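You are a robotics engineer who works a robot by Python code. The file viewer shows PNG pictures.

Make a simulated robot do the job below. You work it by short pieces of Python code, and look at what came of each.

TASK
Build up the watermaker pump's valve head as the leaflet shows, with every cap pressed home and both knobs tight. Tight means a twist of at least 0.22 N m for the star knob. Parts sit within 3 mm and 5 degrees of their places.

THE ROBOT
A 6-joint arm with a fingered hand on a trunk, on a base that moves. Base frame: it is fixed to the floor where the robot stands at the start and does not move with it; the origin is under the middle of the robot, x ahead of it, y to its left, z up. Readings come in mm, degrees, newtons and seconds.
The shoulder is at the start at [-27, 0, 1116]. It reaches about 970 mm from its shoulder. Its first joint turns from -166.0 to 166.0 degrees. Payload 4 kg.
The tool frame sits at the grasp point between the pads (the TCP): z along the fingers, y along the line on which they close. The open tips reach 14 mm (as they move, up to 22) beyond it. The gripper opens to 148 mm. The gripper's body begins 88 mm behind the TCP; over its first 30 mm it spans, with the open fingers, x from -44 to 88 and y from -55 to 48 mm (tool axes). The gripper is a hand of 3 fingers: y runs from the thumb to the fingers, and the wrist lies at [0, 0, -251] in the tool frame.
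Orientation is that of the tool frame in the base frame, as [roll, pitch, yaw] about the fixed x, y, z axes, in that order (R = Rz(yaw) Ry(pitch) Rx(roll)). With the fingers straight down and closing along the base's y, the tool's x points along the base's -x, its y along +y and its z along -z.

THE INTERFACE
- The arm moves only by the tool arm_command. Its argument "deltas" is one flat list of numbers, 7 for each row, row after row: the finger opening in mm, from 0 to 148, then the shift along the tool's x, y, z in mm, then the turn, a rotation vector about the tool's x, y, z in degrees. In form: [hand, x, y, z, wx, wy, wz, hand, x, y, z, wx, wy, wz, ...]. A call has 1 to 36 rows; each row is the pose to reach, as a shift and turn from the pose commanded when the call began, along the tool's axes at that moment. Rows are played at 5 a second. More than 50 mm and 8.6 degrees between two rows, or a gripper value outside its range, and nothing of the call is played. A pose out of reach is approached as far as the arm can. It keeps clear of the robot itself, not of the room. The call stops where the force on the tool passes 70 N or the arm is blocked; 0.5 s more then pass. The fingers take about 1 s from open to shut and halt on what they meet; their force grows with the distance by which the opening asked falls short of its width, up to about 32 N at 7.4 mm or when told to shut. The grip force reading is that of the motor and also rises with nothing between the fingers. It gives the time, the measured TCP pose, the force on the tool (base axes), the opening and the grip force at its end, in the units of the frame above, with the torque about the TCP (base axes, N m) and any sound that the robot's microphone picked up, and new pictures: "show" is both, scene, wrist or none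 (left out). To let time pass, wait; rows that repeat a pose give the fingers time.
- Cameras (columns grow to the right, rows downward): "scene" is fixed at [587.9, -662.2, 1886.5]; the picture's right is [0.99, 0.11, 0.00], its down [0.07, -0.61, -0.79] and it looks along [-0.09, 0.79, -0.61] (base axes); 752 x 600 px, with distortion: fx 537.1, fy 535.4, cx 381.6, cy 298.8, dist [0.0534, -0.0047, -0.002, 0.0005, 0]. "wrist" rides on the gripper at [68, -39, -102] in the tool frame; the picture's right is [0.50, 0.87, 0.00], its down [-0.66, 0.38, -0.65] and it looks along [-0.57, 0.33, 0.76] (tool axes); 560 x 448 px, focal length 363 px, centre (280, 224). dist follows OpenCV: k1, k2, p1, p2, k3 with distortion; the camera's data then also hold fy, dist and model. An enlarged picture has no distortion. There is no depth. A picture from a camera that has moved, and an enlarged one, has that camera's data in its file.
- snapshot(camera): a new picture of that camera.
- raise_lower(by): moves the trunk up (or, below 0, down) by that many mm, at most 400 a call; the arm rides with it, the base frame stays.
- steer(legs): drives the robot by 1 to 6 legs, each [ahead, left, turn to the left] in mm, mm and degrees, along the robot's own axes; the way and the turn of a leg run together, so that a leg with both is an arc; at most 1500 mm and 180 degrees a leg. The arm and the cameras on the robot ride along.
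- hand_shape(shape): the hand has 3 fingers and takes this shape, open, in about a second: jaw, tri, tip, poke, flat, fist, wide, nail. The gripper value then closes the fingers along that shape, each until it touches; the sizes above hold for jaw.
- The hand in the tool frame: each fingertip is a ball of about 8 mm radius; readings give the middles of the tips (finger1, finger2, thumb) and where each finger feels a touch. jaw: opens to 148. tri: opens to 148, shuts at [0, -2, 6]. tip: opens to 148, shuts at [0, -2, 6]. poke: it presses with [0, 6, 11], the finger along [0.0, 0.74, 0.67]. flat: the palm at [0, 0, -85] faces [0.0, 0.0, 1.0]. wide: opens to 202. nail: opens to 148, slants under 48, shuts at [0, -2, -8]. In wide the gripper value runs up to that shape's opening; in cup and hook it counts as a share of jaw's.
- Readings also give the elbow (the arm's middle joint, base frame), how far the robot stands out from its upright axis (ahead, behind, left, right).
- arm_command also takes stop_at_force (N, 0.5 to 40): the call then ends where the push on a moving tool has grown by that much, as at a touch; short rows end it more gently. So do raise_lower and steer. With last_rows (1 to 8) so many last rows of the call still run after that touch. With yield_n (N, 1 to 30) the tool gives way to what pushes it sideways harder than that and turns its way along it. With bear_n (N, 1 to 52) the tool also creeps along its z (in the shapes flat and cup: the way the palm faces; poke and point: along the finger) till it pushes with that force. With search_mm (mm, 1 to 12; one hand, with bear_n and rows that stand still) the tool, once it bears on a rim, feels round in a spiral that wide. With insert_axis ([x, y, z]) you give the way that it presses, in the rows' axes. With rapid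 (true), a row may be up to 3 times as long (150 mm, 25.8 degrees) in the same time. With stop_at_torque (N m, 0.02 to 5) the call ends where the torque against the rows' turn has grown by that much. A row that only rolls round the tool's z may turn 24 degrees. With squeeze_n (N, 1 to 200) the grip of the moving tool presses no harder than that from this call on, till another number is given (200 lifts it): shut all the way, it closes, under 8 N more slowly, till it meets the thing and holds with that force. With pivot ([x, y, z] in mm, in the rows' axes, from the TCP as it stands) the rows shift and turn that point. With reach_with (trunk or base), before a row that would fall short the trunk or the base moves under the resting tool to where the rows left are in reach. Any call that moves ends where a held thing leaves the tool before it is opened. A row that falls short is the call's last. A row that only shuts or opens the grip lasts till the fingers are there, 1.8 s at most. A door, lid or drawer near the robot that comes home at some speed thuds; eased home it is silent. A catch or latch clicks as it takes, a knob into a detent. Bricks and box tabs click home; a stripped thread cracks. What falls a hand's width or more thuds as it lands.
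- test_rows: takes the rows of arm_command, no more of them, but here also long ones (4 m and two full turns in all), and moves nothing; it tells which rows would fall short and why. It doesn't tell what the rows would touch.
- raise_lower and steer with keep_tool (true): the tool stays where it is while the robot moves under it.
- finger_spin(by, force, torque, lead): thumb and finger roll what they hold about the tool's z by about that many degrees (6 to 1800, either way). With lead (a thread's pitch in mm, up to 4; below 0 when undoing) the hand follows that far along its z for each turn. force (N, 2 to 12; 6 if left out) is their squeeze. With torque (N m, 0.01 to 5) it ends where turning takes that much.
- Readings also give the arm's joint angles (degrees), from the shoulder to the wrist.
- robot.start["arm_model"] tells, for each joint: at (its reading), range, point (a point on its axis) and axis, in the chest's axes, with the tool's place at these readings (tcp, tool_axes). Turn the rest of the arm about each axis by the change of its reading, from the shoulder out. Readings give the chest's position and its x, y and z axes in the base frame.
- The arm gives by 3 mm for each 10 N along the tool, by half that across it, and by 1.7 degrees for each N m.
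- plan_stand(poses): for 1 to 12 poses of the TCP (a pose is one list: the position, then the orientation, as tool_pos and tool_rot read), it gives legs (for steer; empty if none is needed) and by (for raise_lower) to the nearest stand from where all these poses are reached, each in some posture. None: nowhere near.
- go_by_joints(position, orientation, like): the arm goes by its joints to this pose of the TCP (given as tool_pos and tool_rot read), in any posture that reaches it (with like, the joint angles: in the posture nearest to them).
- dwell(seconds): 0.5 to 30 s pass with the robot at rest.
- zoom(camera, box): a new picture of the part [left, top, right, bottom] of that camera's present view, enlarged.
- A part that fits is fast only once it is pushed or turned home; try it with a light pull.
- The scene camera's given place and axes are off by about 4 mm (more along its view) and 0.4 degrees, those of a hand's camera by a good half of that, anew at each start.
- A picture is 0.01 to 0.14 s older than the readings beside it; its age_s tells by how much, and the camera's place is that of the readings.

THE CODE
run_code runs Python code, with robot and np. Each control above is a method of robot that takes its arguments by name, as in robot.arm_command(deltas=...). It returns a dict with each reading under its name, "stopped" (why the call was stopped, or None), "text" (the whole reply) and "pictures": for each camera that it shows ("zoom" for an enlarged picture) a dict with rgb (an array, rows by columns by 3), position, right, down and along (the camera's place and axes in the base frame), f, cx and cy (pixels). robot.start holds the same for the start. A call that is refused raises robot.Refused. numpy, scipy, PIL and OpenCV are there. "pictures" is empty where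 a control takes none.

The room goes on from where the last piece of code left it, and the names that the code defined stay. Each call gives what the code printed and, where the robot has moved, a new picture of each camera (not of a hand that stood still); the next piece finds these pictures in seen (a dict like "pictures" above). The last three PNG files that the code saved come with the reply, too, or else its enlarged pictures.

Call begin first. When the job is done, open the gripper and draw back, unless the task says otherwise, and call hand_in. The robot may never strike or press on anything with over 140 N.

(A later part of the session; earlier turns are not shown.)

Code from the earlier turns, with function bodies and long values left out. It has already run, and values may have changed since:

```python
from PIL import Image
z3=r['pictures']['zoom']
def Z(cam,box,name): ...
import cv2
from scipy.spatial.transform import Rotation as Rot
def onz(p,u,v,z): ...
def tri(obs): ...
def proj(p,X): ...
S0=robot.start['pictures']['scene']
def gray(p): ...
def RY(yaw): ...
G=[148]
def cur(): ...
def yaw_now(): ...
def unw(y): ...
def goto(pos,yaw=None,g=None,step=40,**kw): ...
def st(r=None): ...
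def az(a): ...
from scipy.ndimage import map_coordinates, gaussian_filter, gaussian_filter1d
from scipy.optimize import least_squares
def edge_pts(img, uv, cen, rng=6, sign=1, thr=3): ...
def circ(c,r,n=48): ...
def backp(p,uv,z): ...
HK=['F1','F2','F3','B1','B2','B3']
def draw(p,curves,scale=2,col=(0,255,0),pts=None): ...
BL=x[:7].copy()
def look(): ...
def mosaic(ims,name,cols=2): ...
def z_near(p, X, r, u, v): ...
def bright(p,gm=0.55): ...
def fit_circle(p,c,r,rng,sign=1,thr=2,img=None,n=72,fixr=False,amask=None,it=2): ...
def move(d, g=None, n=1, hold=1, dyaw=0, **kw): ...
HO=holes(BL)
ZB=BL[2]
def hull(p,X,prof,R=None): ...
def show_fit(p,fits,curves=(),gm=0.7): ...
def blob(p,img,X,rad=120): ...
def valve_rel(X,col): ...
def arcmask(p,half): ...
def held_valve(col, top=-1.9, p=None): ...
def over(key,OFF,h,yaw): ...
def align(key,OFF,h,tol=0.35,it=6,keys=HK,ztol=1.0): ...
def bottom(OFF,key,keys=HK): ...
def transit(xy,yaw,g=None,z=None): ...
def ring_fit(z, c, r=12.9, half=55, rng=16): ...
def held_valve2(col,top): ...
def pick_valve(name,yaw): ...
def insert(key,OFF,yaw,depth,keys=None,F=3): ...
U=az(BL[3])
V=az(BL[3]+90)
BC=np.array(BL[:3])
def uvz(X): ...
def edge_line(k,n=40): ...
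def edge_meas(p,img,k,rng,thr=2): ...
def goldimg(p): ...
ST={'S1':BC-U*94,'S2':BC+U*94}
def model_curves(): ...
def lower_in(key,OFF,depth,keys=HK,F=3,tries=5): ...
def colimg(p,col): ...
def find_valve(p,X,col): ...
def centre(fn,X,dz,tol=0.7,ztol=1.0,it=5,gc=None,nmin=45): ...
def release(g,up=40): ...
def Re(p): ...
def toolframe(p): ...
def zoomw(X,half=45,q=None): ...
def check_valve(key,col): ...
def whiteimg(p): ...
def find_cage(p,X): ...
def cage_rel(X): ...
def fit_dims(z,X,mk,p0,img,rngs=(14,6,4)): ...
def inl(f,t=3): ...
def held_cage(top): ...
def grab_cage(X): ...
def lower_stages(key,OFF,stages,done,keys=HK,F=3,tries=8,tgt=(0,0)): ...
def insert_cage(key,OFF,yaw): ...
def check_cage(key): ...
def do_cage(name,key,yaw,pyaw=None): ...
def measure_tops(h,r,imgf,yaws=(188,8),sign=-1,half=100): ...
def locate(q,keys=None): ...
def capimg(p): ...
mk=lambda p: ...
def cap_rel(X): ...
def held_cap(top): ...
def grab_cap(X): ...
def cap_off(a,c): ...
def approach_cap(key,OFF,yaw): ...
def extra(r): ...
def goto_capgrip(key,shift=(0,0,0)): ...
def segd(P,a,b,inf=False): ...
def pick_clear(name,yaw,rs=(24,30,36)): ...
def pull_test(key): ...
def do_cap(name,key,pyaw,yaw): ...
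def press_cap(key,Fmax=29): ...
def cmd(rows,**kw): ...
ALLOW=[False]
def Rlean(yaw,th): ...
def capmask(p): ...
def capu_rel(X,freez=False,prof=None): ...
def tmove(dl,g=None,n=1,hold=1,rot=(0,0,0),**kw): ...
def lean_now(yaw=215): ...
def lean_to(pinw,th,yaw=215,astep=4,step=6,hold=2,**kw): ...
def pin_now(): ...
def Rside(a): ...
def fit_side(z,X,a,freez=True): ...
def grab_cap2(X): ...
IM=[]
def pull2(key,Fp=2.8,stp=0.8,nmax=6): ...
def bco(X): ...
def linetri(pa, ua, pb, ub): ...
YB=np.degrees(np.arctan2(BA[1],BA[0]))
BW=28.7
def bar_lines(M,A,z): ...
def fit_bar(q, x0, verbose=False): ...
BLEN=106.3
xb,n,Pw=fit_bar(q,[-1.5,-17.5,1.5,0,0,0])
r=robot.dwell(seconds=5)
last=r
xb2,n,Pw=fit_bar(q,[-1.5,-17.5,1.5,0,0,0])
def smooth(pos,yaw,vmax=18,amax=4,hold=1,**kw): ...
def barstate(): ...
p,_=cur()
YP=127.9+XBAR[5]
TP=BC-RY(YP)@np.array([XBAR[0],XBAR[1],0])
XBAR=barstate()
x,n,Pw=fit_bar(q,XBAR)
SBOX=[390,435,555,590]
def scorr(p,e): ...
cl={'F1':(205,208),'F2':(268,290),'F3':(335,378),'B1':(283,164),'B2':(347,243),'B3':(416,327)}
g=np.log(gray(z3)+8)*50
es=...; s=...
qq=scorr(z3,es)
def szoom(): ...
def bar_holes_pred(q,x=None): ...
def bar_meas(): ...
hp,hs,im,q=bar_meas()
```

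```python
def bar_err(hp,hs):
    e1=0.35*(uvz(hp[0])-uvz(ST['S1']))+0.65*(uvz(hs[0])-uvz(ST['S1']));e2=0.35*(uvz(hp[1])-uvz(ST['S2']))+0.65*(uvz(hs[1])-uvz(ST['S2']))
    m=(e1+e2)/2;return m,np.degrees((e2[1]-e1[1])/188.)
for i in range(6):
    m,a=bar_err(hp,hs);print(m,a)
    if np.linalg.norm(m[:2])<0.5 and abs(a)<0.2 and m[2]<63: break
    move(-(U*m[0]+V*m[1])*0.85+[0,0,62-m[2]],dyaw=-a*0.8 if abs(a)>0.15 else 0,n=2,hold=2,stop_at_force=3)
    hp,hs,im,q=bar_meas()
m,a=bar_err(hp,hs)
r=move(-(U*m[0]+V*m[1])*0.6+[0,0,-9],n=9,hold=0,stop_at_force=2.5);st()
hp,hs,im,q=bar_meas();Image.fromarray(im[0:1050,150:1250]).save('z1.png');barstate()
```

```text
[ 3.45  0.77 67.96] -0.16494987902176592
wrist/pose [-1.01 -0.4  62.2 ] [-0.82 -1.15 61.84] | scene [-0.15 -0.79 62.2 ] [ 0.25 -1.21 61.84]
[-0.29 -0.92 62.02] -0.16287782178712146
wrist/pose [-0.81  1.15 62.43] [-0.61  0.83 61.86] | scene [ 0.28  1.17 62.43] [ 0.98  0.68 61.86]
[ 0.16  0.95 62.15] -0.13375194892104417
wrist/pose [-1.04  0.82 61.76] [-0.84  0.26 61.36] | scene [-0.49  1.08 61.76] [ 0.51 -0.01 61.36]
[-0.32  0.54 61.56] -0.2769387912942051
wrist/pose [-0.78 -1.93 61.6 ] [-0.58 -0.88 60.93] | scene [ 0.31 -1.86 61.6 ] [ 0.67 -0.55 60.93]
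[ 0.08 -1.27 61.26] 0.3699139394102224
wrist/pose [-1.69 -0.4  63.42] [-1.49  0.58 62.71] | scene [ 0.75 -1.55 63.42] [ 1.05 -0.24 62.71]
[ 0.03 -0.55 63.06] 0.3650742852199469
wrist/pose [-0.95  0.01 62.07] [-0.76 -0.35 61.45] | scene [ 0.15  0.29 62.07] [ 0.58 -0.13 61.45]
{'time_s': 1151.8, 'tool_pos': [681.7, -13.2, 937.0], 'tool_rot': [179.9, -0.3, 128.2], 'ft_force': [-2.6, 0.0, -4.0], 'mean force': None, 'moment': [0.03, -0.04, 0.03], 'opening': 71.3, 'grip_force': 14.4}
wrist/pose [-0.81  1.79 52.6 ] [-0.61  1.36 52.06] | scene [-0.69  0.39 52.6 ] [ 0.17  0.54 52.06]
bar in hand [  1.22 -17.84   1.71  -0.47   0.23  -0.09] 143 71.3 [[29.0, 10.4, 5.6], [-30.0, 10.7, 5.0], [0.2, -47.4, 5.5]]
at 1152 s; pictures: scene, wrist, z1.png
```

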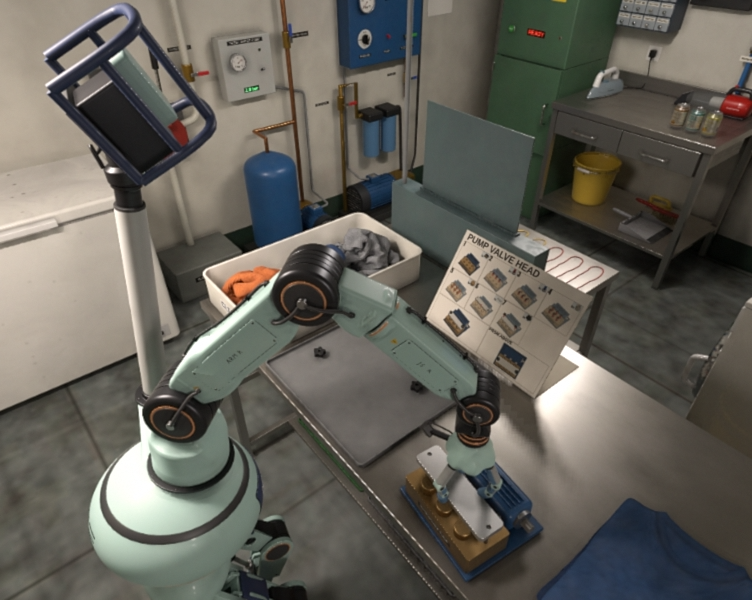

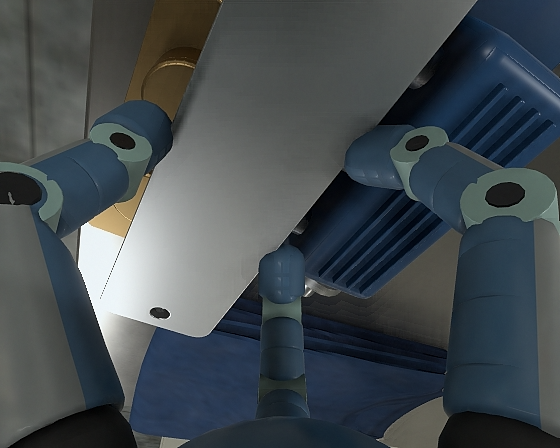

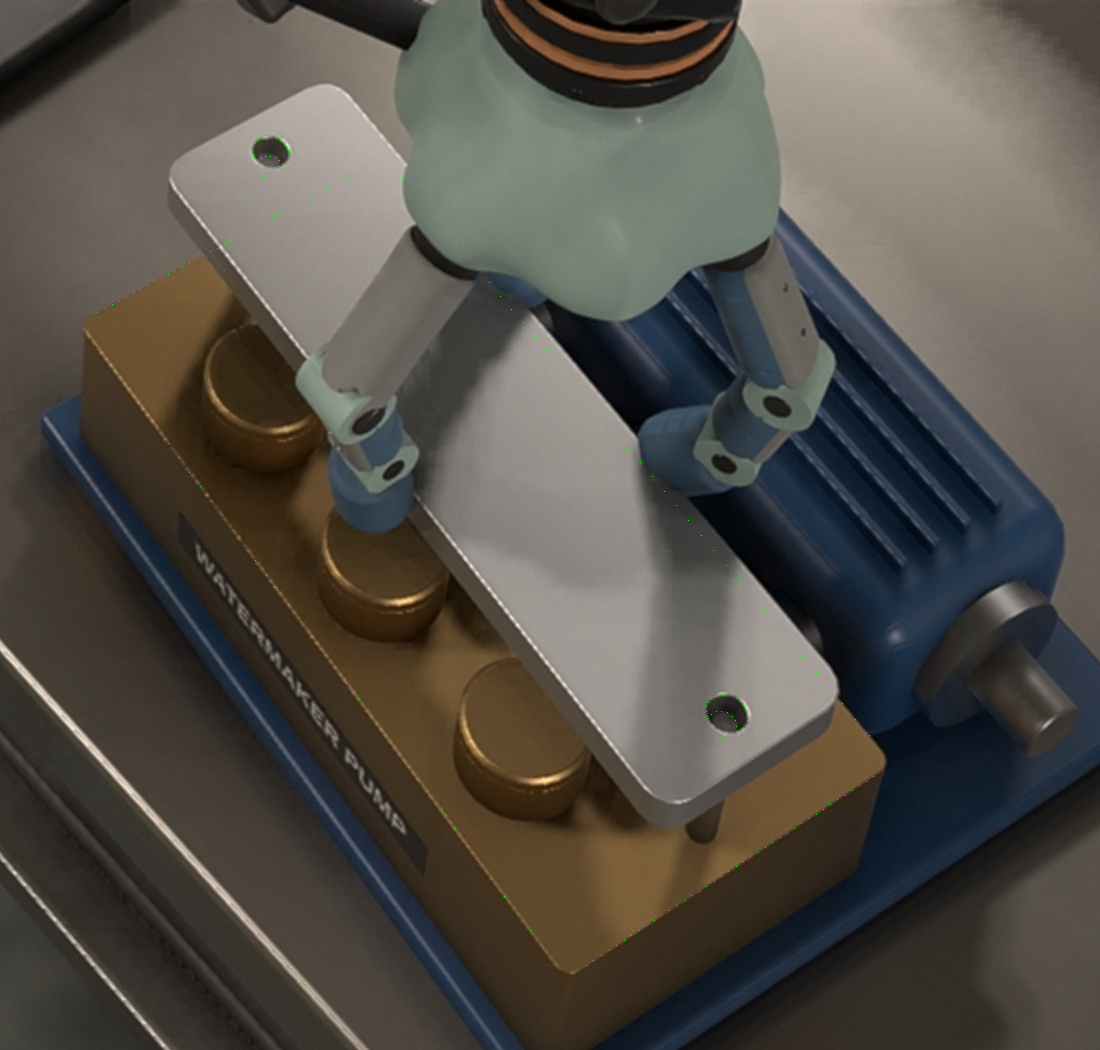

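```python
r=move([-0.6,-0.3,-10],n=8,hold=0,stop_at_force=5);st();r=robot.dwell(seconds=0.6);last=r;F=np.array(r['mean force']);print(F)
r=move([F[0]*0.25,F[1]*0.25,-15],n=13,hold=0,stop_at_force=5.5);r=robot.dwell(seconds=0.6);last=r;st()
hp,hs,im,q=bar_meas();Image.fromarray(im[0:1050,150:1250]).save('z1.png');barstate()
```

```text
{'time_s': 1153.9, 'tool_pos': [681.6, -12.6, 925.3], 'tool_rot': [179.8, -0.2, 128.2], 'ft_force': [0.1, -0.3, -3.9], 'mean force': None, 'moment': [0.0, -0.08, 0.0], 'opening': 71.0, 'grip_force': 14.1}
[ 0.26 -0.01 -3.51]
STOPPED: stopped in row 12: the force on the tool changed by as much as was asked; the commanded pose now lies on the row's line, as far along as the tool got
{'time_s': 1157.9, 'tool_pos': [681.2, -14.9, 918.0], 'tool_rot': [179.8, -0.3, 128.0], 'ft_force': [-2.8, -1.5, -0.9], 'mean force': [-2.88, -1.96, -1.27], 'moment': [-0.01, -0.05, 0.02], 'opening': 68.7, 'grip_force': 14.3}
wrist/pose [-0.74 -0.24 32.4 ] [-0.55 -0.86 31.76] | scene [-1.06  3.11 32.4 ] [ 0.23  0.4  31.76]
bar in hand [  1.38 -16.42   2.04  -0.35   0.13  -0.15] 140 68.7 [[23.1, 13.0, 5.3], [-23.3, 13.2, 4.7], [0.2, -44.9, 6.3]]
at 1158 s; pictures: scene, wrist, z1.png
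```

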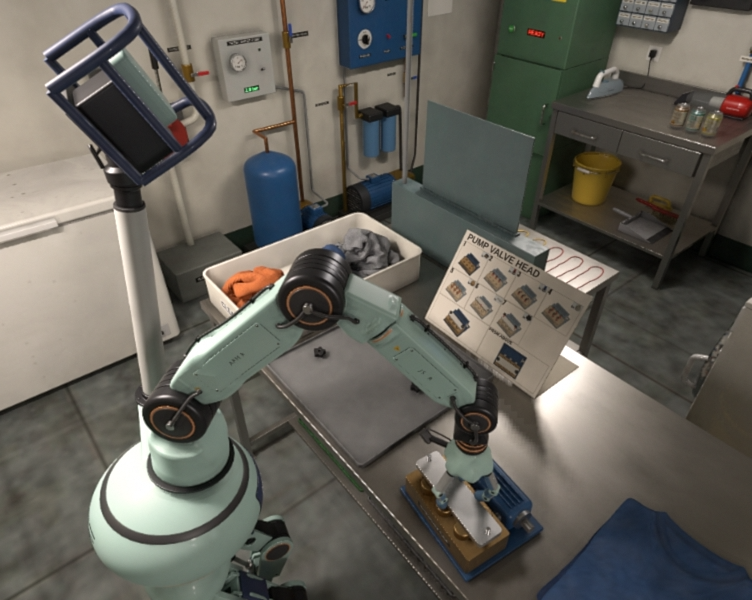

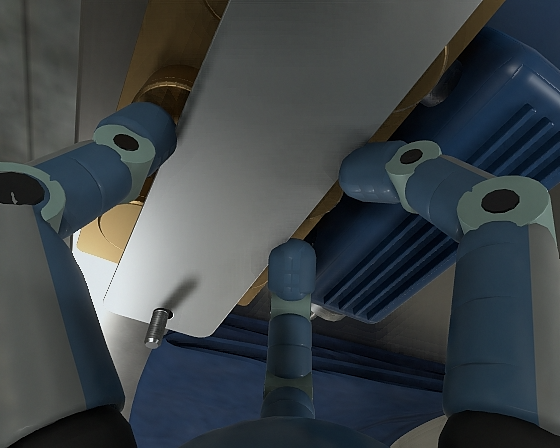

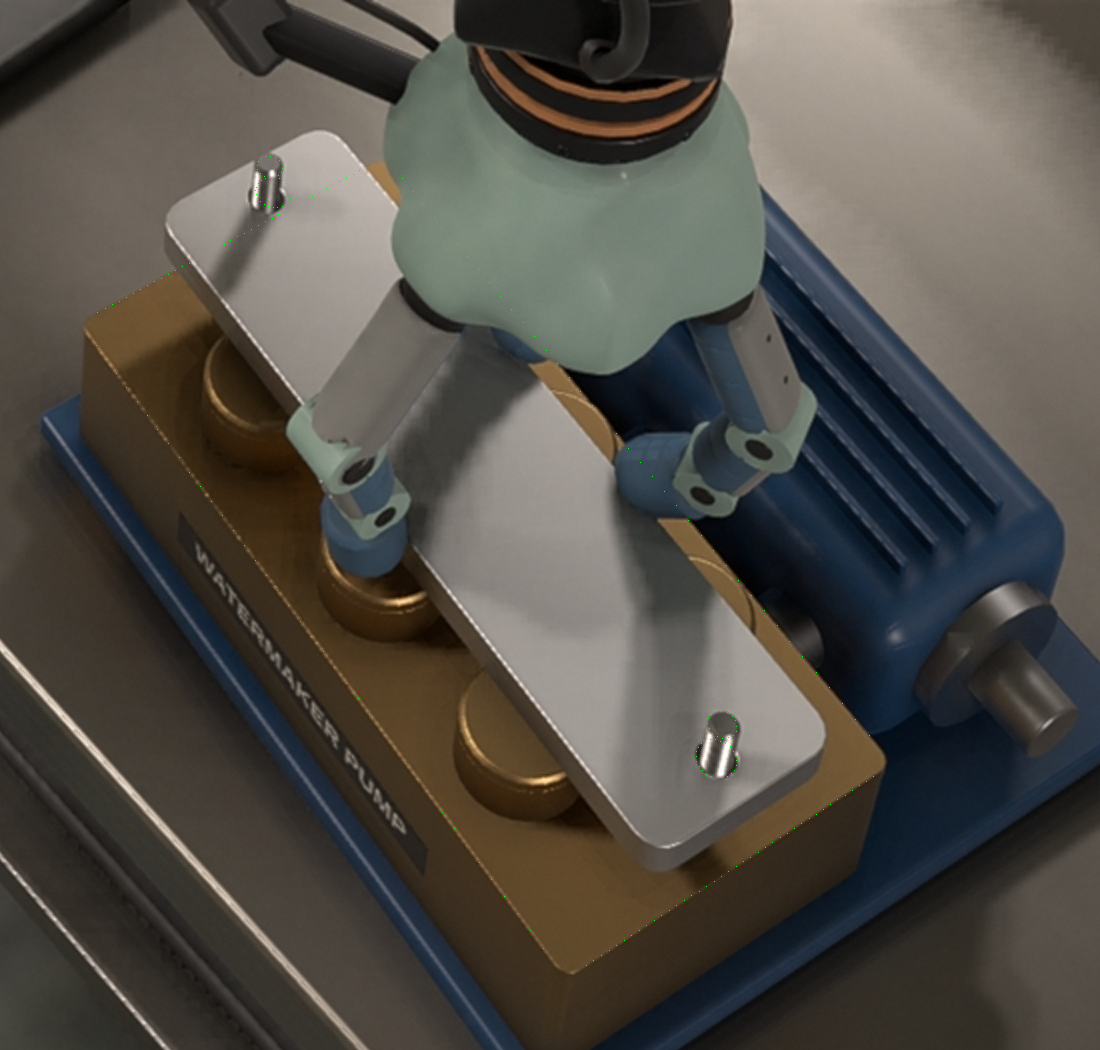

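```python
ALLOW[0]=True
r=cmd([[g,0,0,-zz,0,0,0] for g,zz in ((66,0),(70,0),(74,0.5),(78,1),(82,1.5),(86,2),(86,2))]);st();print(extra(r))
ALLOW[0]=False
move([0,0,60],n=5,hold=1);p,_=cur();goto([p[0],p[1],1010])
last=robot.hand_shape(shape='tip');G[0]=148;cmd([[148,0,0,0,0,0,0]]*2,squeeze_n=200)
goto(BC+az(218)*45+[0,0,105],188,g=148);move([0,0,0],hold=2)
q=locate(look());print(q['e'],q['per'])
def bar_curves(h): return bar_lines(BC,U,ZB+h)
Image.fromarray(draw(dict(q,rgb=bright(q,.8)),bar_curves(30.3)+bar_curves(18.3)[:2]+model_curves()+[circ(ST[s]+[0,0,47.3],3.5) for s in ST])).save('z1.png')
zs=szoom();Image.fromarray(draw(zs,bar_curves(30.3),scale=2)[0:1050,150:1250]).save('z2.png')
```

```text
{'time_s': 1159.7, 'tool_pos': [681.2, -13.8, 919.0], 'tool_rot': [179.8, -0.3, 128.0], 'ft_force': [-2.1, -2.4, -1.6], 'mean force': None, 'moment': [0.03, -0.03, 0.03], 'opening': 85.4, 'grip_force': 0.0}
[]
[-0.05 -0.19 -0.08  0.01  0.02 -0.05] [40, 10, 8]
at 1166 s; pictures: scene, wrist, z1.png, z2.png
```

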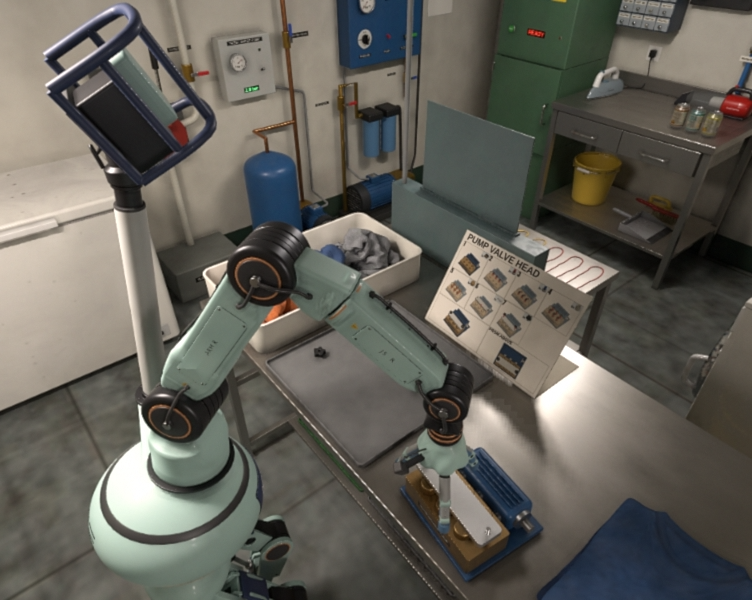

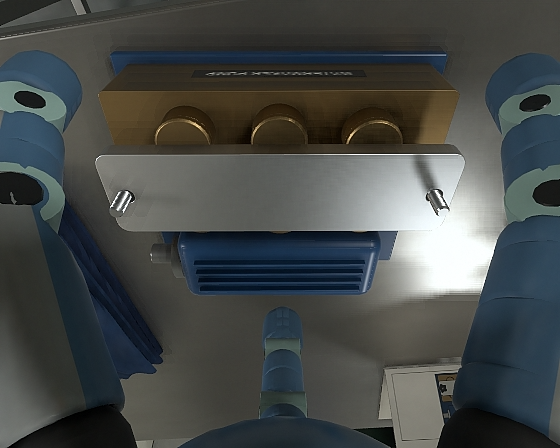

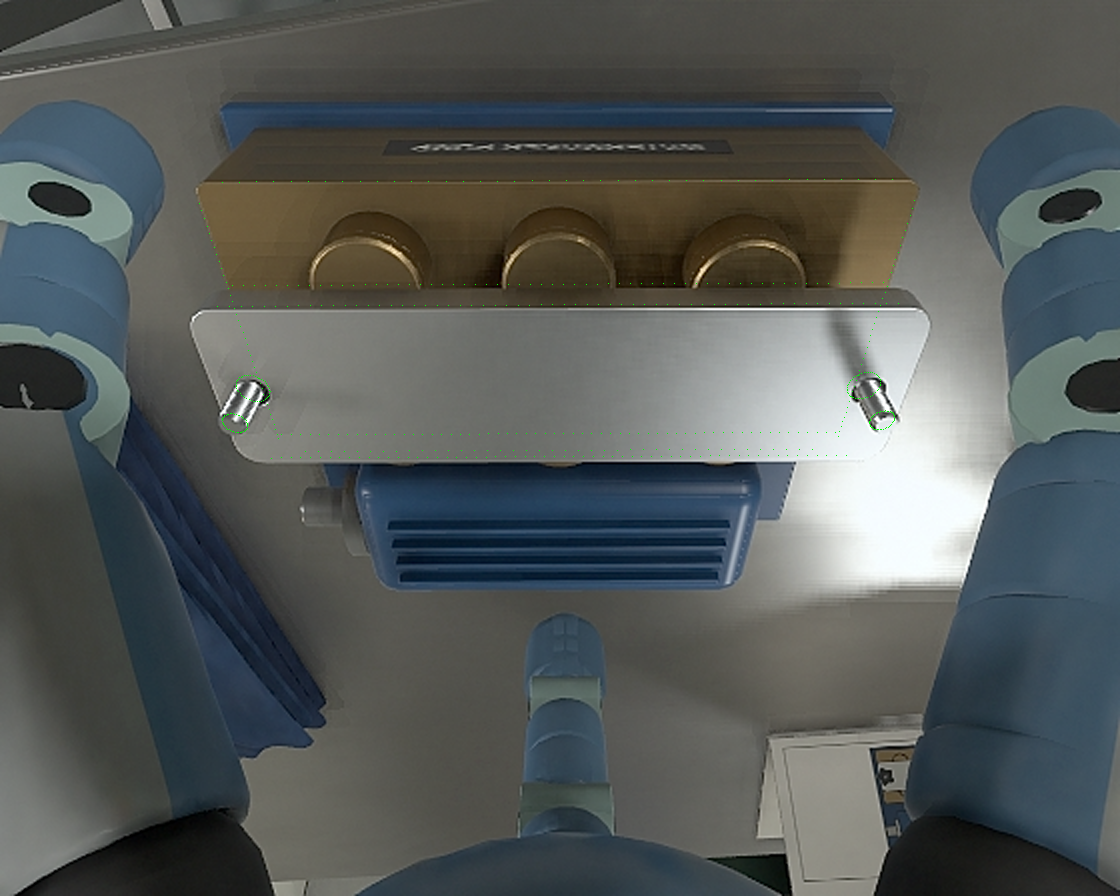

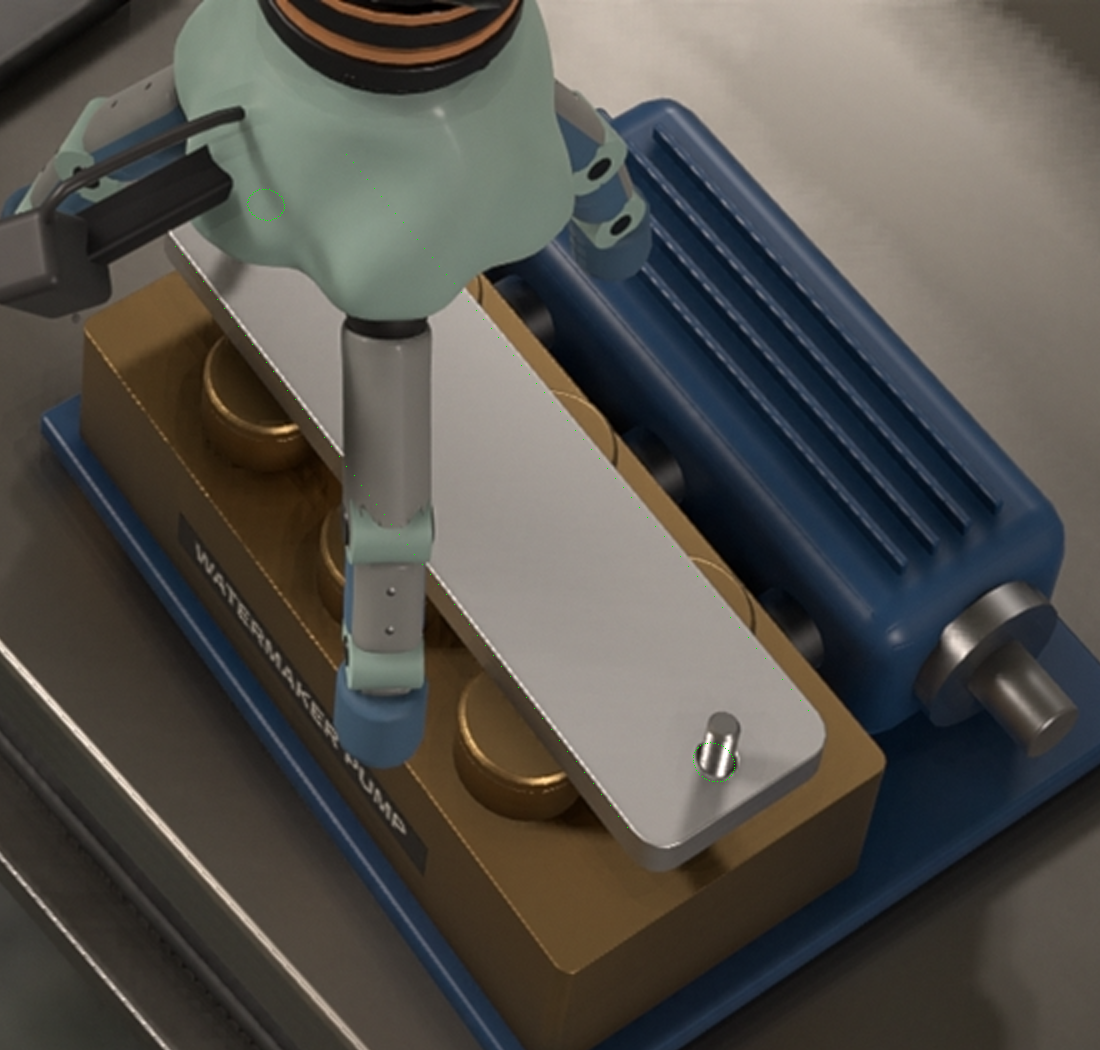

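```python
ZK=844.5
X=np.array([567.5,331.5,ZK]);transit(X,140,g=52);goto(X+[0,0,35],140);move([0,0,0],hold=2)
zk=zoomw(X-[0,0,6],70)
def kb(p): 
    a=np.asarray(p['rgb']).astype(float);return np.clip(255*(a/110.)**0.7,0,255).astype(np.uint8)
goto(X+az(170)*-10+[0,0,35],20+0) if False else None
zs_=Z('scene',[395,368,441,405],'z2.png')
Image.fromarray(cv2.resize(kb(zk),None,fx=2,fy=2,interpolation=cv2.INTER_CUBIC)).save('z1.png')
```

```text
at 1171 s; pictures: scene, wrist, z2.png, z1.png
```

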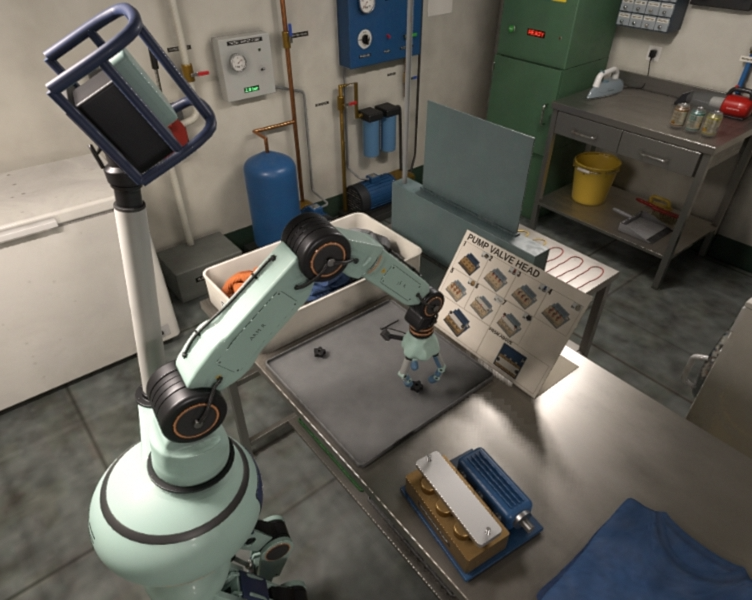

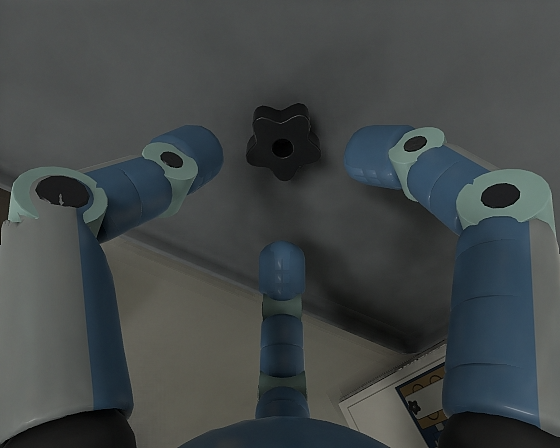

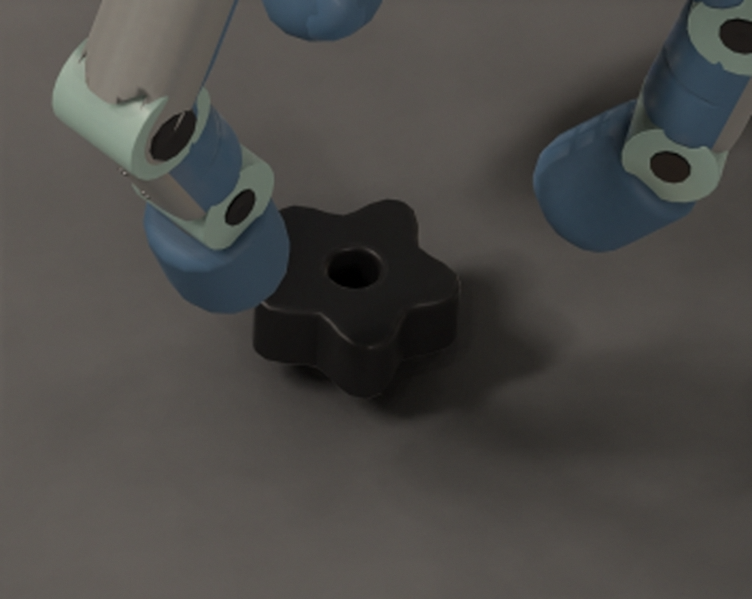

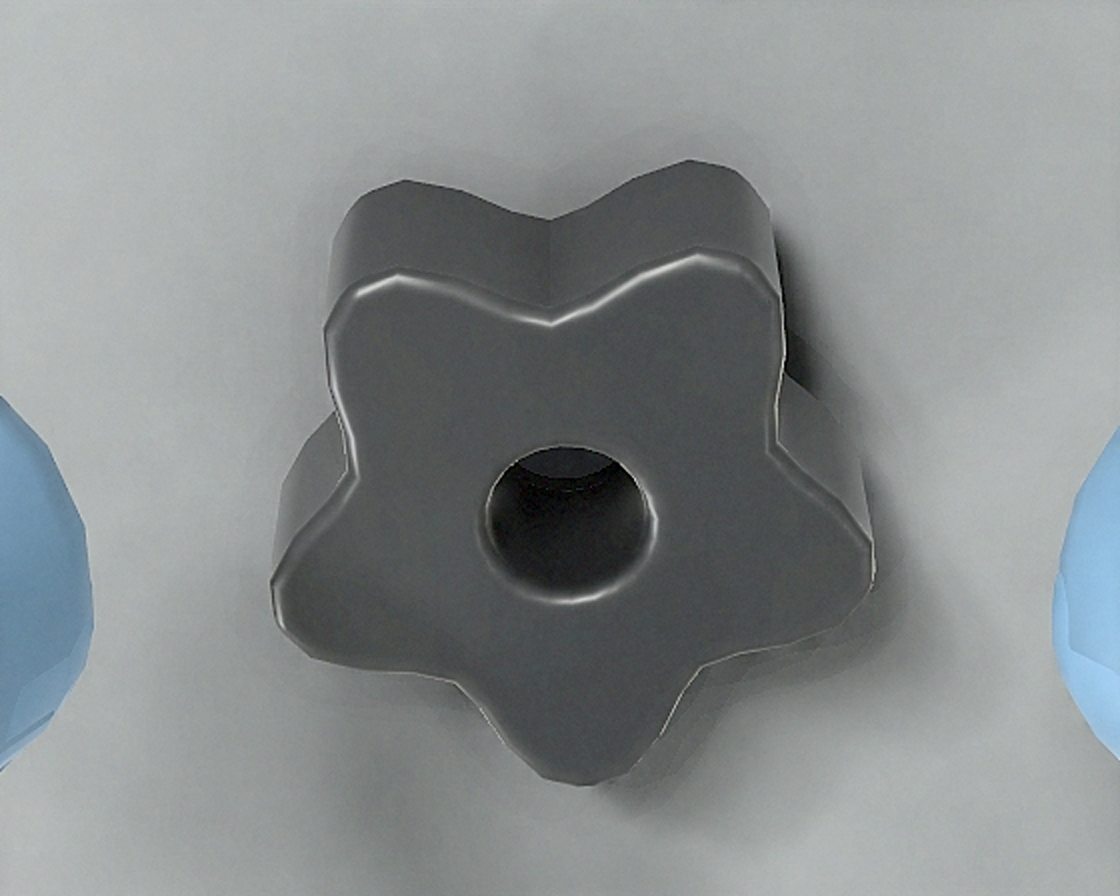

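```python
def knobimg(p): return np.log(gray(p)+6)*50
c1,r1,n1,_=fit_circle(zk,onz(zk,284,261,ZK),4.8,8,sign=1,img=knobimg(zk));print(c1,r1,n1)
move(az(350)*55+[0,0,0],n=2,hold=0);goto(c1+[0,0,35]+az(50)*15,20);move([0,0,0],hold=2)
zk2=zoomw(c1-[0,0,6],70);c2,r2,n2,_=fit_circle(zk2,c1,4.8,22,sign=1,img=knobimg(zk2),it=3);print(c2,r2,n2)
KC,e=tri([(zk,*proj(zk,c1)),(zk2,*proj(zk2,c2))]);print(KC,e)
def pol(p,u,v,C):
    d=onz(p,u/2-.25,v/2-.25,C[2])-C;return round(float(np.hypot(d[0],d[1])),2),round(float(np.degrees(np.arctan2(d[1],d[0]))),1)
Cc=onz(zk,*proj(zk,c1),KC[2])
print('valleys',[pol(zk,*uv,Cc) for uv in [(550,320),(778,445),(700,667),(457,682),(348,473)]])
print('lobe',[pol(zk,*uv,Cc) for uv in [(457,682),(500,742),(543,777),(585,785),(628,774),(662,735),(700,667)]])
print('thick',z_near(zk,Cc,12.2,275,110))
Image.fromarray(cv2.resize(kb(zk2),None,fx=2,fy=2,interpolation=cv2.INTER_CUBIC)).save('z1.png')
```

```text
[568.31 331.58 844.5 ] 4.601781849711929 62
[568.98 333.28 844.5 ] 4.830233676894451 51
[568.63 332.01 843.29] [0.6, 0.6]
valleys [(12.13, 174.6), (12.45, 102.2), (12.15, 29.1), (12.23, -42.0), (12.57, -114.4)]
lobe [(12.23, -42.0), (15.08, -25.5), (17.09, -15.0), (17.64, -6.7), (17.22, 2.0), (15.15, 11.5), (12.15, 29.1)]
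thick 830.75
at 1177 s; pictures: scene, wrist, z1.png
```

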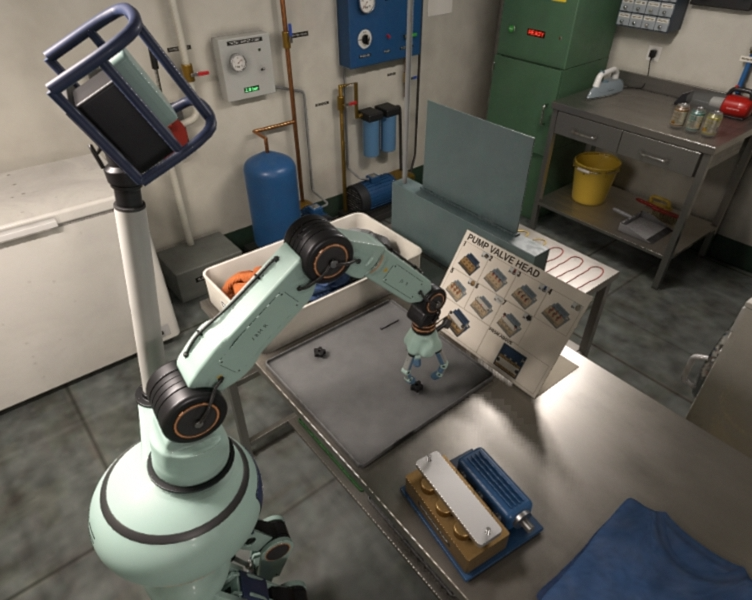

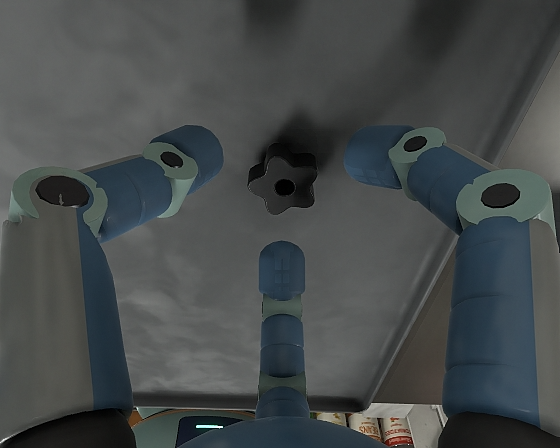

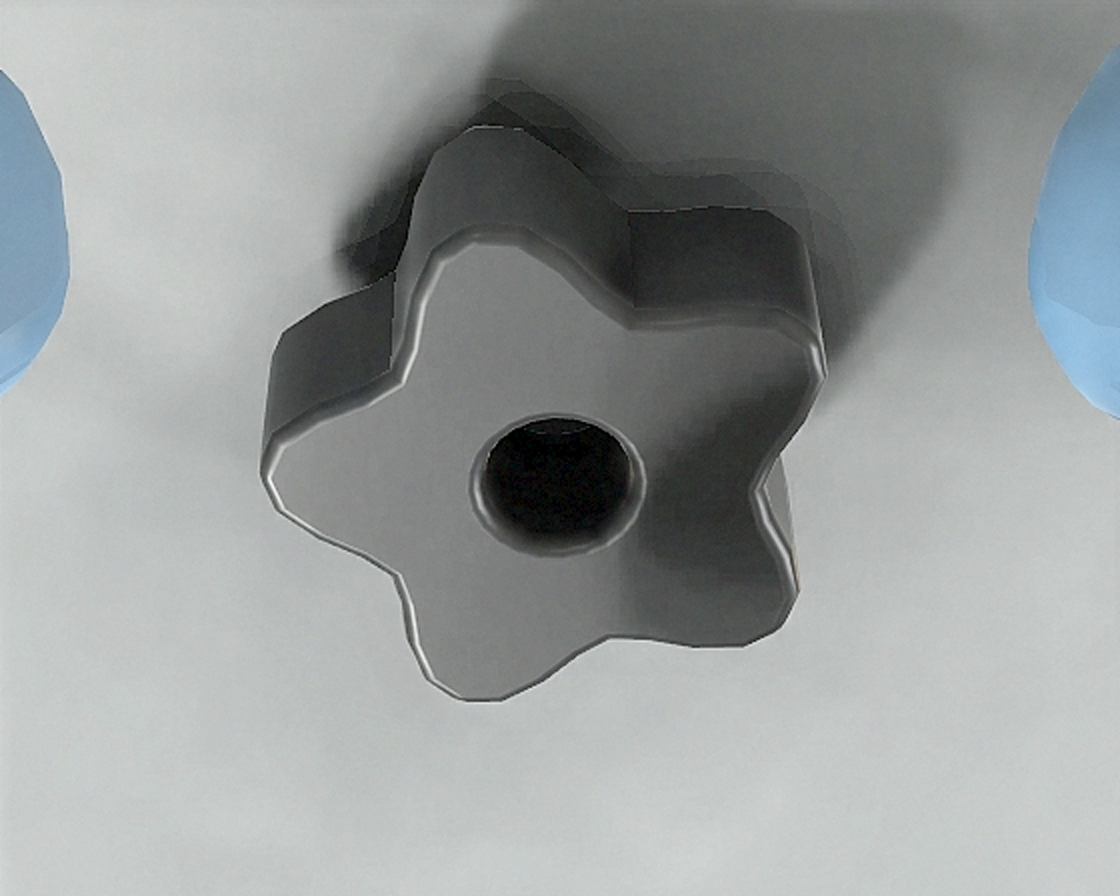

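```python
ZK=843.6;HK_=18.0
LOBE=np.array([(-36,12.2),(-19,15.1),(-8.5,17.15),(0,17.65),(8.5,17.15),(19,15.1)])
def star(c,phi,n=4):
    a=np.concatenate([LOBE[:,0]+72*i for i in range(5)])+phi;r=np.tile(LOBE[:,1],5)
    P=np.stack([r*np.cos(np.radians(a)),r*np.sin(np.radians(a)),0*r],1);Q=np.roll(P,-1,0)
    return np.array(c)+np.concatenate([P+(Q-P)*(j+.5)/n for j in range(n)]),np.concatenate([np.cross(Q-P,[0,0,1])]*n)
def fit_knob(z,X,rng=30,phi=None):
    img=knobimg(z);g=gaussian_filter(gray(z),6)
    u=proj(z,X);yy,xx=np.mgrid[:g.shape[0],:g.shape[1]];m=(xx-u[0])**2+(yy-u[1])**2<(rng*1.5)**2
    i=np.argmin(np.where(m,g,1e9));X0=onz(z,xx.flat[i],yy.flat[i],X[2]);best=None
    for Xi in (X,X0,(X+X0)/2):
        try:
            c,r_,n_,e_=fit_circle(z,Xi,4.7,16,sign=1,img=img,it=3,fixr=True,thr=1)
            if best is None or n_>best[1]: best=(c,n_,e_)
        except Exception: pass
    c,n_,e_=best
    gy,gx=np.gradient(gaussian_filter(img,1.5));mag=np.minimum(np.hypot(gx,gy),5)
    def score(x):
        uv=proj(z,star([x[0],x[1],c[2]-0.4],x[2])[0]);return map_coordinates(mag,[uv[:,1],uv[:,0]],order=1).mean()
    phis=np.arange(0,72,1.5);ph=phis[np.argmax([score([c[0],c[1],p_]) for p_ in phis])]
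    from scipy.optimize import minimize
    s=minimize(lambda x:-score(x),[c[0],c[1],ph],method='Nelder-Mead',options=dict(initial_simplex=np.array([c[0],c[1],ph])+np.array([[0,0,0],[.4,0,0],[0,.4,0],[0,0,1.5]]),xatol=.02,fatol=1e-3))
    return dict(X=c,n=n_,phi=s.x[2]%72,Xs=np.array([s.x[0],s.x[1],c[2]]),sc=-s.fun)
def knob_show(z,f):
    im=kb(z).copy()
    for P in (circ(f['X'],4.7,24),star(f['Xs']-[0,0,0.4],f['phi'])[0]):
        for a in proj(z,P): cv2.circle(im,(int(round(a[0])),int(round(a[1]))),1,(0,255,0),-1)
    return im
def knob_rel(X):
    z=zoomw(X-[0,0,5],80);return z,fit_knob(z,X)
KG=np.array([0.3,2.5,0])
def grab_knob(X,yaw0):
    z,f=knob_rel(X);print('found',f);X=f['X']
    ys=[f['phi']+72*i-90 for i in range(6)];yaw=min(ys,key=lambda y:abs(y-yaw0));print('yaw',yaw)
    goto(X+[0,0,25]-RY(yaw)@KG,yaw);move([0,0,0],hold=1)
    z,f=knob_rel(X);X=f['X'];R,t=toolframe(z);d=X+[0,0,0]-(t+R@KG)
    move([d[0],d[1],-3],hold=0);r=move([0,0,d[2]+3],n=3,hold=2,stop_at_force=5);assert not r['stopped']
    for i in range(4):
        z,f=knob_rel(X);X=f['X'];R,t=toolframe(z);d=X-(t+R@KG);print('  ',f,d);assert f['n']>30 and np.linalg.norm(d)<7
        if np.linalg.norm(d[:2])<1.0: break
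        move(d*[.85,.85,0],hold=2)
    IM.append(knob_show(z,f))
    r=move([0,0,-9],n=9,hold=0,stop_at_force=2.5);assert r['stopped'];t0=look()['tcp']
    move([0,0,3.2],hold=2)
    r=cmd([[0,0,0,0,0,0,0]]*3,squeeze_n=7.5);print(r['opening'],r['grip_force'],r['fingertips'],r.get('touch'))
    z=zoomw(X-[0,0,5],80);top=ZK-z['tcp'][2];print('touch tcp',t0,'top',top)
    cmd([[0,0,0,0,0,0,0]]*2,squeeze_n=12)
    move([0,0,8],n=2,hold=1);print(last['opening'],last['fingertips'],last.get('touch'))
    return top
def held_knob(top,guess=(0.3,3.5)):
    q=look();R,t=toolframe(q);z=zoomw(t+[0,0,top-5],80,q);X=t+R@np.array([*guess,0])+[0,0,top]
    f=fit_knob(z,X);a=R.T@(f['X']-t);print('held knob',a,R.T@(f['Xs']-t),f['n'],f['phi']);IM.append(knob_show(z,f));return a
X=np.array([*KC[:2],ZK]);goto(X+[0,0,35],120);move([0,0,0],hold=1)
IM=[];top=grab_knob(X,120);a=held_knob(top);mosaic(IM,'z1.png')
```

```text
found {'X': array([569.16, 330.84, 843.6 ]), 'n': 64, 'phi': np.float64(65.2002585418141), 'Xs': array([569.17, 331.17, 843.6 ]), 'sc': np.float64(3.367225170135498)}
yaw 119.2002585418141
   {'X': array([570.5 , 331.35, 843.6 ]), 'n': 57, 'phi': np.float64(65.36404598156798), 'Xs': array([570.58, 331.21, 843.6 ]), 'sc': np.float64(3.5734810829162598)} [-1.41 -1.21 -0.74]
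   {'X': array([569.64, 332.01, 843.6 ]), 'n': 54, 'phi': np.float64(65.44760655469017), 'Xs': array([569.85, 332.  , 843.6 ]), 'sc': np.float64(3.691676378250122)} [-0.21 -0.12 -1.14]
STOPPED: stopped in row 7: the force on the tool changed by as much as was asked; the commanded pose now lies on the row's line, as far along as the tool got
25.4 7.6 [[18.8, 11.4, 6.3], [-18.8, 11.2, 5.6], [-0.4, -18.5, 6.5]] [[14.3, 9.0, 6.2], [-14.5, 9.0, 7.1], [-0.1, -13.7, 6.1]]
touch tcp [567.21 330.34 839.05] top 1.2661669692662372
25.9 [[18.4, 10.7, 5.1], [-17.5, 11.1, 5.4], [-0.2, -17.2, 5.7]] [[13.6, 9.3, 4.6], [-13.9, 8.6, 4.9], [0.1, -13.0, 4.9]]
held knob [-0.86  6.41 -1.28] [-1.03  6.47 -1.28] 58 65.08405124354479
at 1190 s; pictures: scene, wrist, z1.png
```

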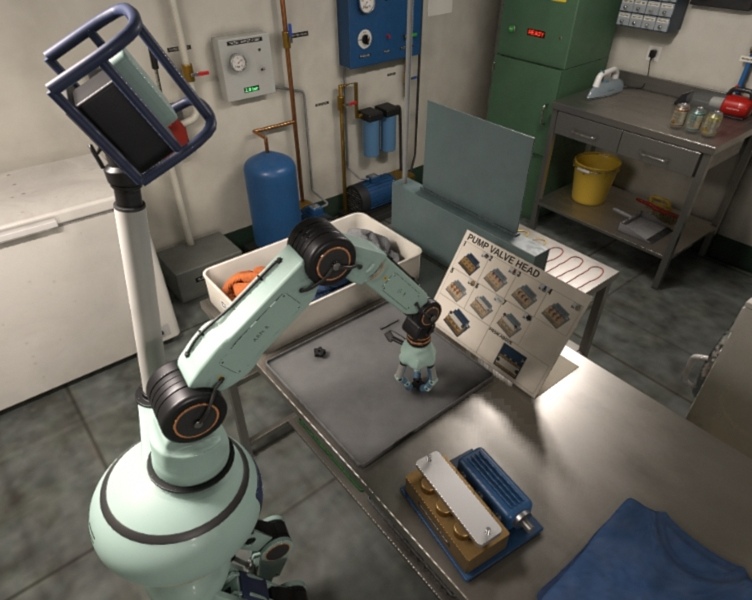

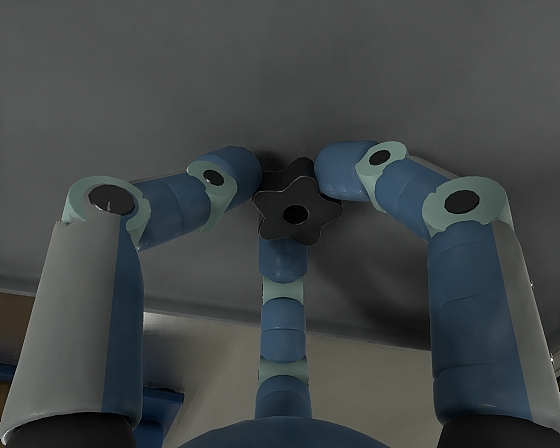

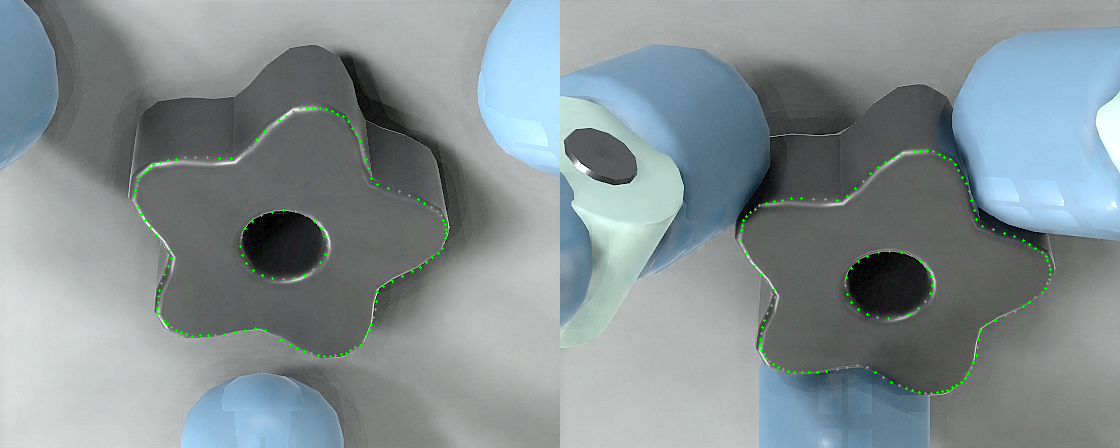

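```python
KO=np.array([0.0,5.9,-2.5])   # centre of the knob's top in the tool frame
def sknob(Xp,half=13):
    u,v=proj(S0,Xp)   # rough, no distortion
    zs=szoom();img=np.log(gaussian_filter(gray(zs),0.7)+4)*50
    c,r_,n_,e_=fit_circle(zs,Xp,4.5,6,sign=1,img=img,fixr=True,n=48,it=3,thr=1);return zs,c,n_
def knob_meas(S):
    q=locate(look());R,t=toolframe(q);Xp=t+R@KO
    z=zoomw(Xp-[0,0,4],80,q);f=fit_knob(z,Xp,rng=15);zs,c,n_=sknob(f['X'])
    Xt,e=tri([(z,*proj(z,(f['X']+f['Xs'])/2)),(zs,*proj(zs,c))])
    print('wrist',uvz(f['X'])-uvz(ST[S]),f['n'],q['per'],'scene',uvz(c)-uvz(ST[S]),n_,'tri',uvz(Xt)-uvz(ST[S]),e,'in hand',R.T@(Xt-t))
    uv=proj(zs,c).astype(int);im=draw(dict(zs,rgb=bright(zs,.6)),[circ(c,4.5,16),circ(ST[S]+[0,0,47.3],3.7,16)],scale=3)
    x0=max(0,uv[0]*3-280);y0=max(0,uv[1]*3-150);im=im[y0:y0+448,x0:x0+560]
    return Xt,f['X'],c,[knob_show(z,f),im]
def knob_over(S,h,yaw): return ST[S]+[0,0,h]-RY(yaw)@KO
p,_=cur();smooth([p[0],p[1],900],120);P=knob_over('S1',47.3+18+22,120)
smooth([580,150,P[2]],120);smooth(P,120);smooth(knob_over('S1',47.3+18+6,120),120,vmax=6,hold=3)
Xt,Xw,Xs_,ims=knob_meas('S1');mosaic(ims,'z1.png');print(last['opening'])
```

```text
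wrist [ 0.37 -0.15 71.86] 67 [20, 14, 20, 1] scene [-1.05 -0.02 71.86] 30 tri [-0.34 -0.57 73.08] [0.04, 0.04] in hand [ 0.57  5.   -3.71]
25.9
at 1199 s; pictures: scene, wrist, z1.png
```

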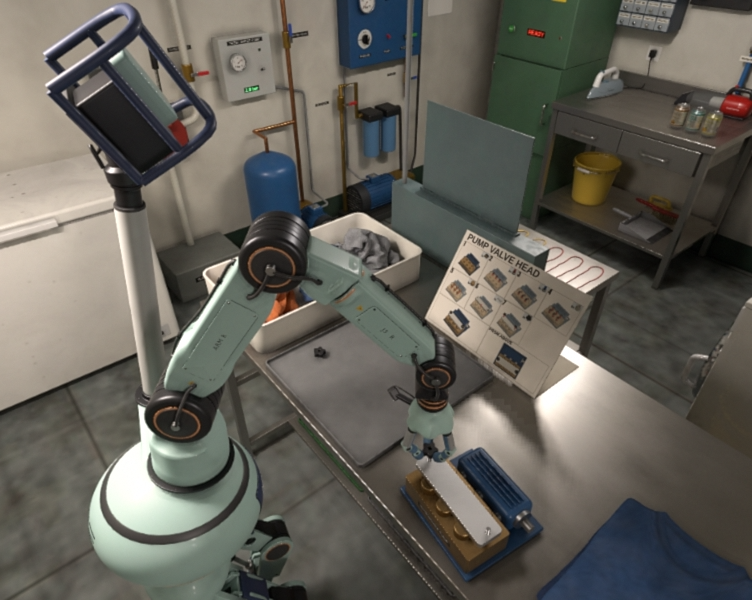

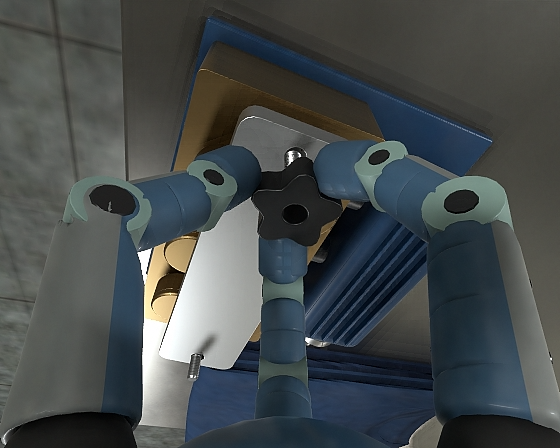

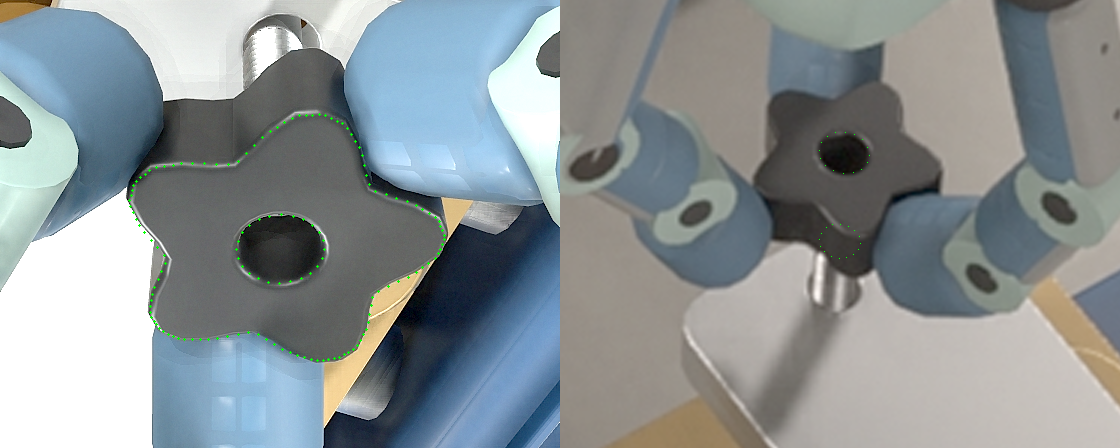

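```python
KO=np.array([0.5,5.1,-3.6])
def knob_align(S,h,tol=0.45,it=5):
    for i in range(it):
        Xt,Xw,Xs_,ims=knob_meas(S);d=ST[S]+[0,0,h]-Xt
        assert np.linalg.norm(d[:2])<5
        if np.linalg.norm(d[:2])<tol and abs(d[2])<1.2: break
        if i<it-1: move(d*[.8,.8,1],hold=2,stop_at_force=3)
    return d,ims
d,ims=knob_align('S1',47.3+18+2.5)
r=move([d[0]*.6,d[1]*.6,-22],n=22,hold=0,stop_at_force=3);print(r['ft_force'],extra(r))
r=robot.dwell(seconds=0.6);last=r;st()
Xt,Xw,Xs_,ims2=knob_meas('S1');mosaic(ims+ims2,'z1.png')
```

```text
wrist [-0.46 -0.5  72.99] 64 [19, 15, 20, 1] scene [-0.38 -0.6  72.99] 29 tri [-0.38 -0.53 73.  ] [0.07, 0.07] in hand [ 0.6   5.03 -3.61]
wrist [-0.46  0.49 67.71] 67 [20, 16, 20, 3] scene [ 0.01  0.09 67.71] 24 tri [-0.19  0.42 67.4 ] [0.16, 0.16] in hand [ 0.28  5.07 -3.3 ]
wrist [-0.42  0.53 67.79] 63 [19, 14, 20, 4] scene [ 0.09  0.16 67.79] 22 tri [-0.12  0.48 67.46] [0.15, 0.15] in hand [ 0.21  5.11 -3.27]
wrist [-0.85 -0.1  67.57] 65 [20, 17, 19, 0] scene [-0.45 -0.55 67.57] 26 tri [-0.62 -0.23 67.33] [0.18, 0.18] in hand [ 0.29  5.02 -3.36]
wrist [ 0.52  0.02 67.6 ] 63 [19, 19, 20, 1] scene [ 0.89  0.08 67.6 ] 27 tri [ 0.79  0.12 67.43] [0.04, 0.04] in hand [ 0.29  5.24 -3.42]
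STOPPED: stopped in row 12: the force on the tool changed by as much as was asked; the commanded pose now lies on the row's line, as far along as the tool got
[-1.4, -0.2, -0.5] []
{'time_s': 1205.6, 'tool_pos': [606.0, 45.9, 937.1], 'tool_rot': [-180.0, -0.2, 119.9], 'ft_force': [-2.1, -0.3, 0.4], 'mean force': [-3.04, -0.24, -0.34], 'moment': [-0.01, 0.03, -0.01], 'opening': 25.9, 'grip_force': 11.7}
wrist [-0.41  0.06 57.24] 62 [17, 19, 18, 1] scene [ 0.1  -0.42 57.24] 29 tri [-0.13 -0.05 56.9 ] [0.19, 0.19] in hand [ 0.45  4.57 -3.25]
at 1206 s; pictures: scene, wrist, z1.png
```

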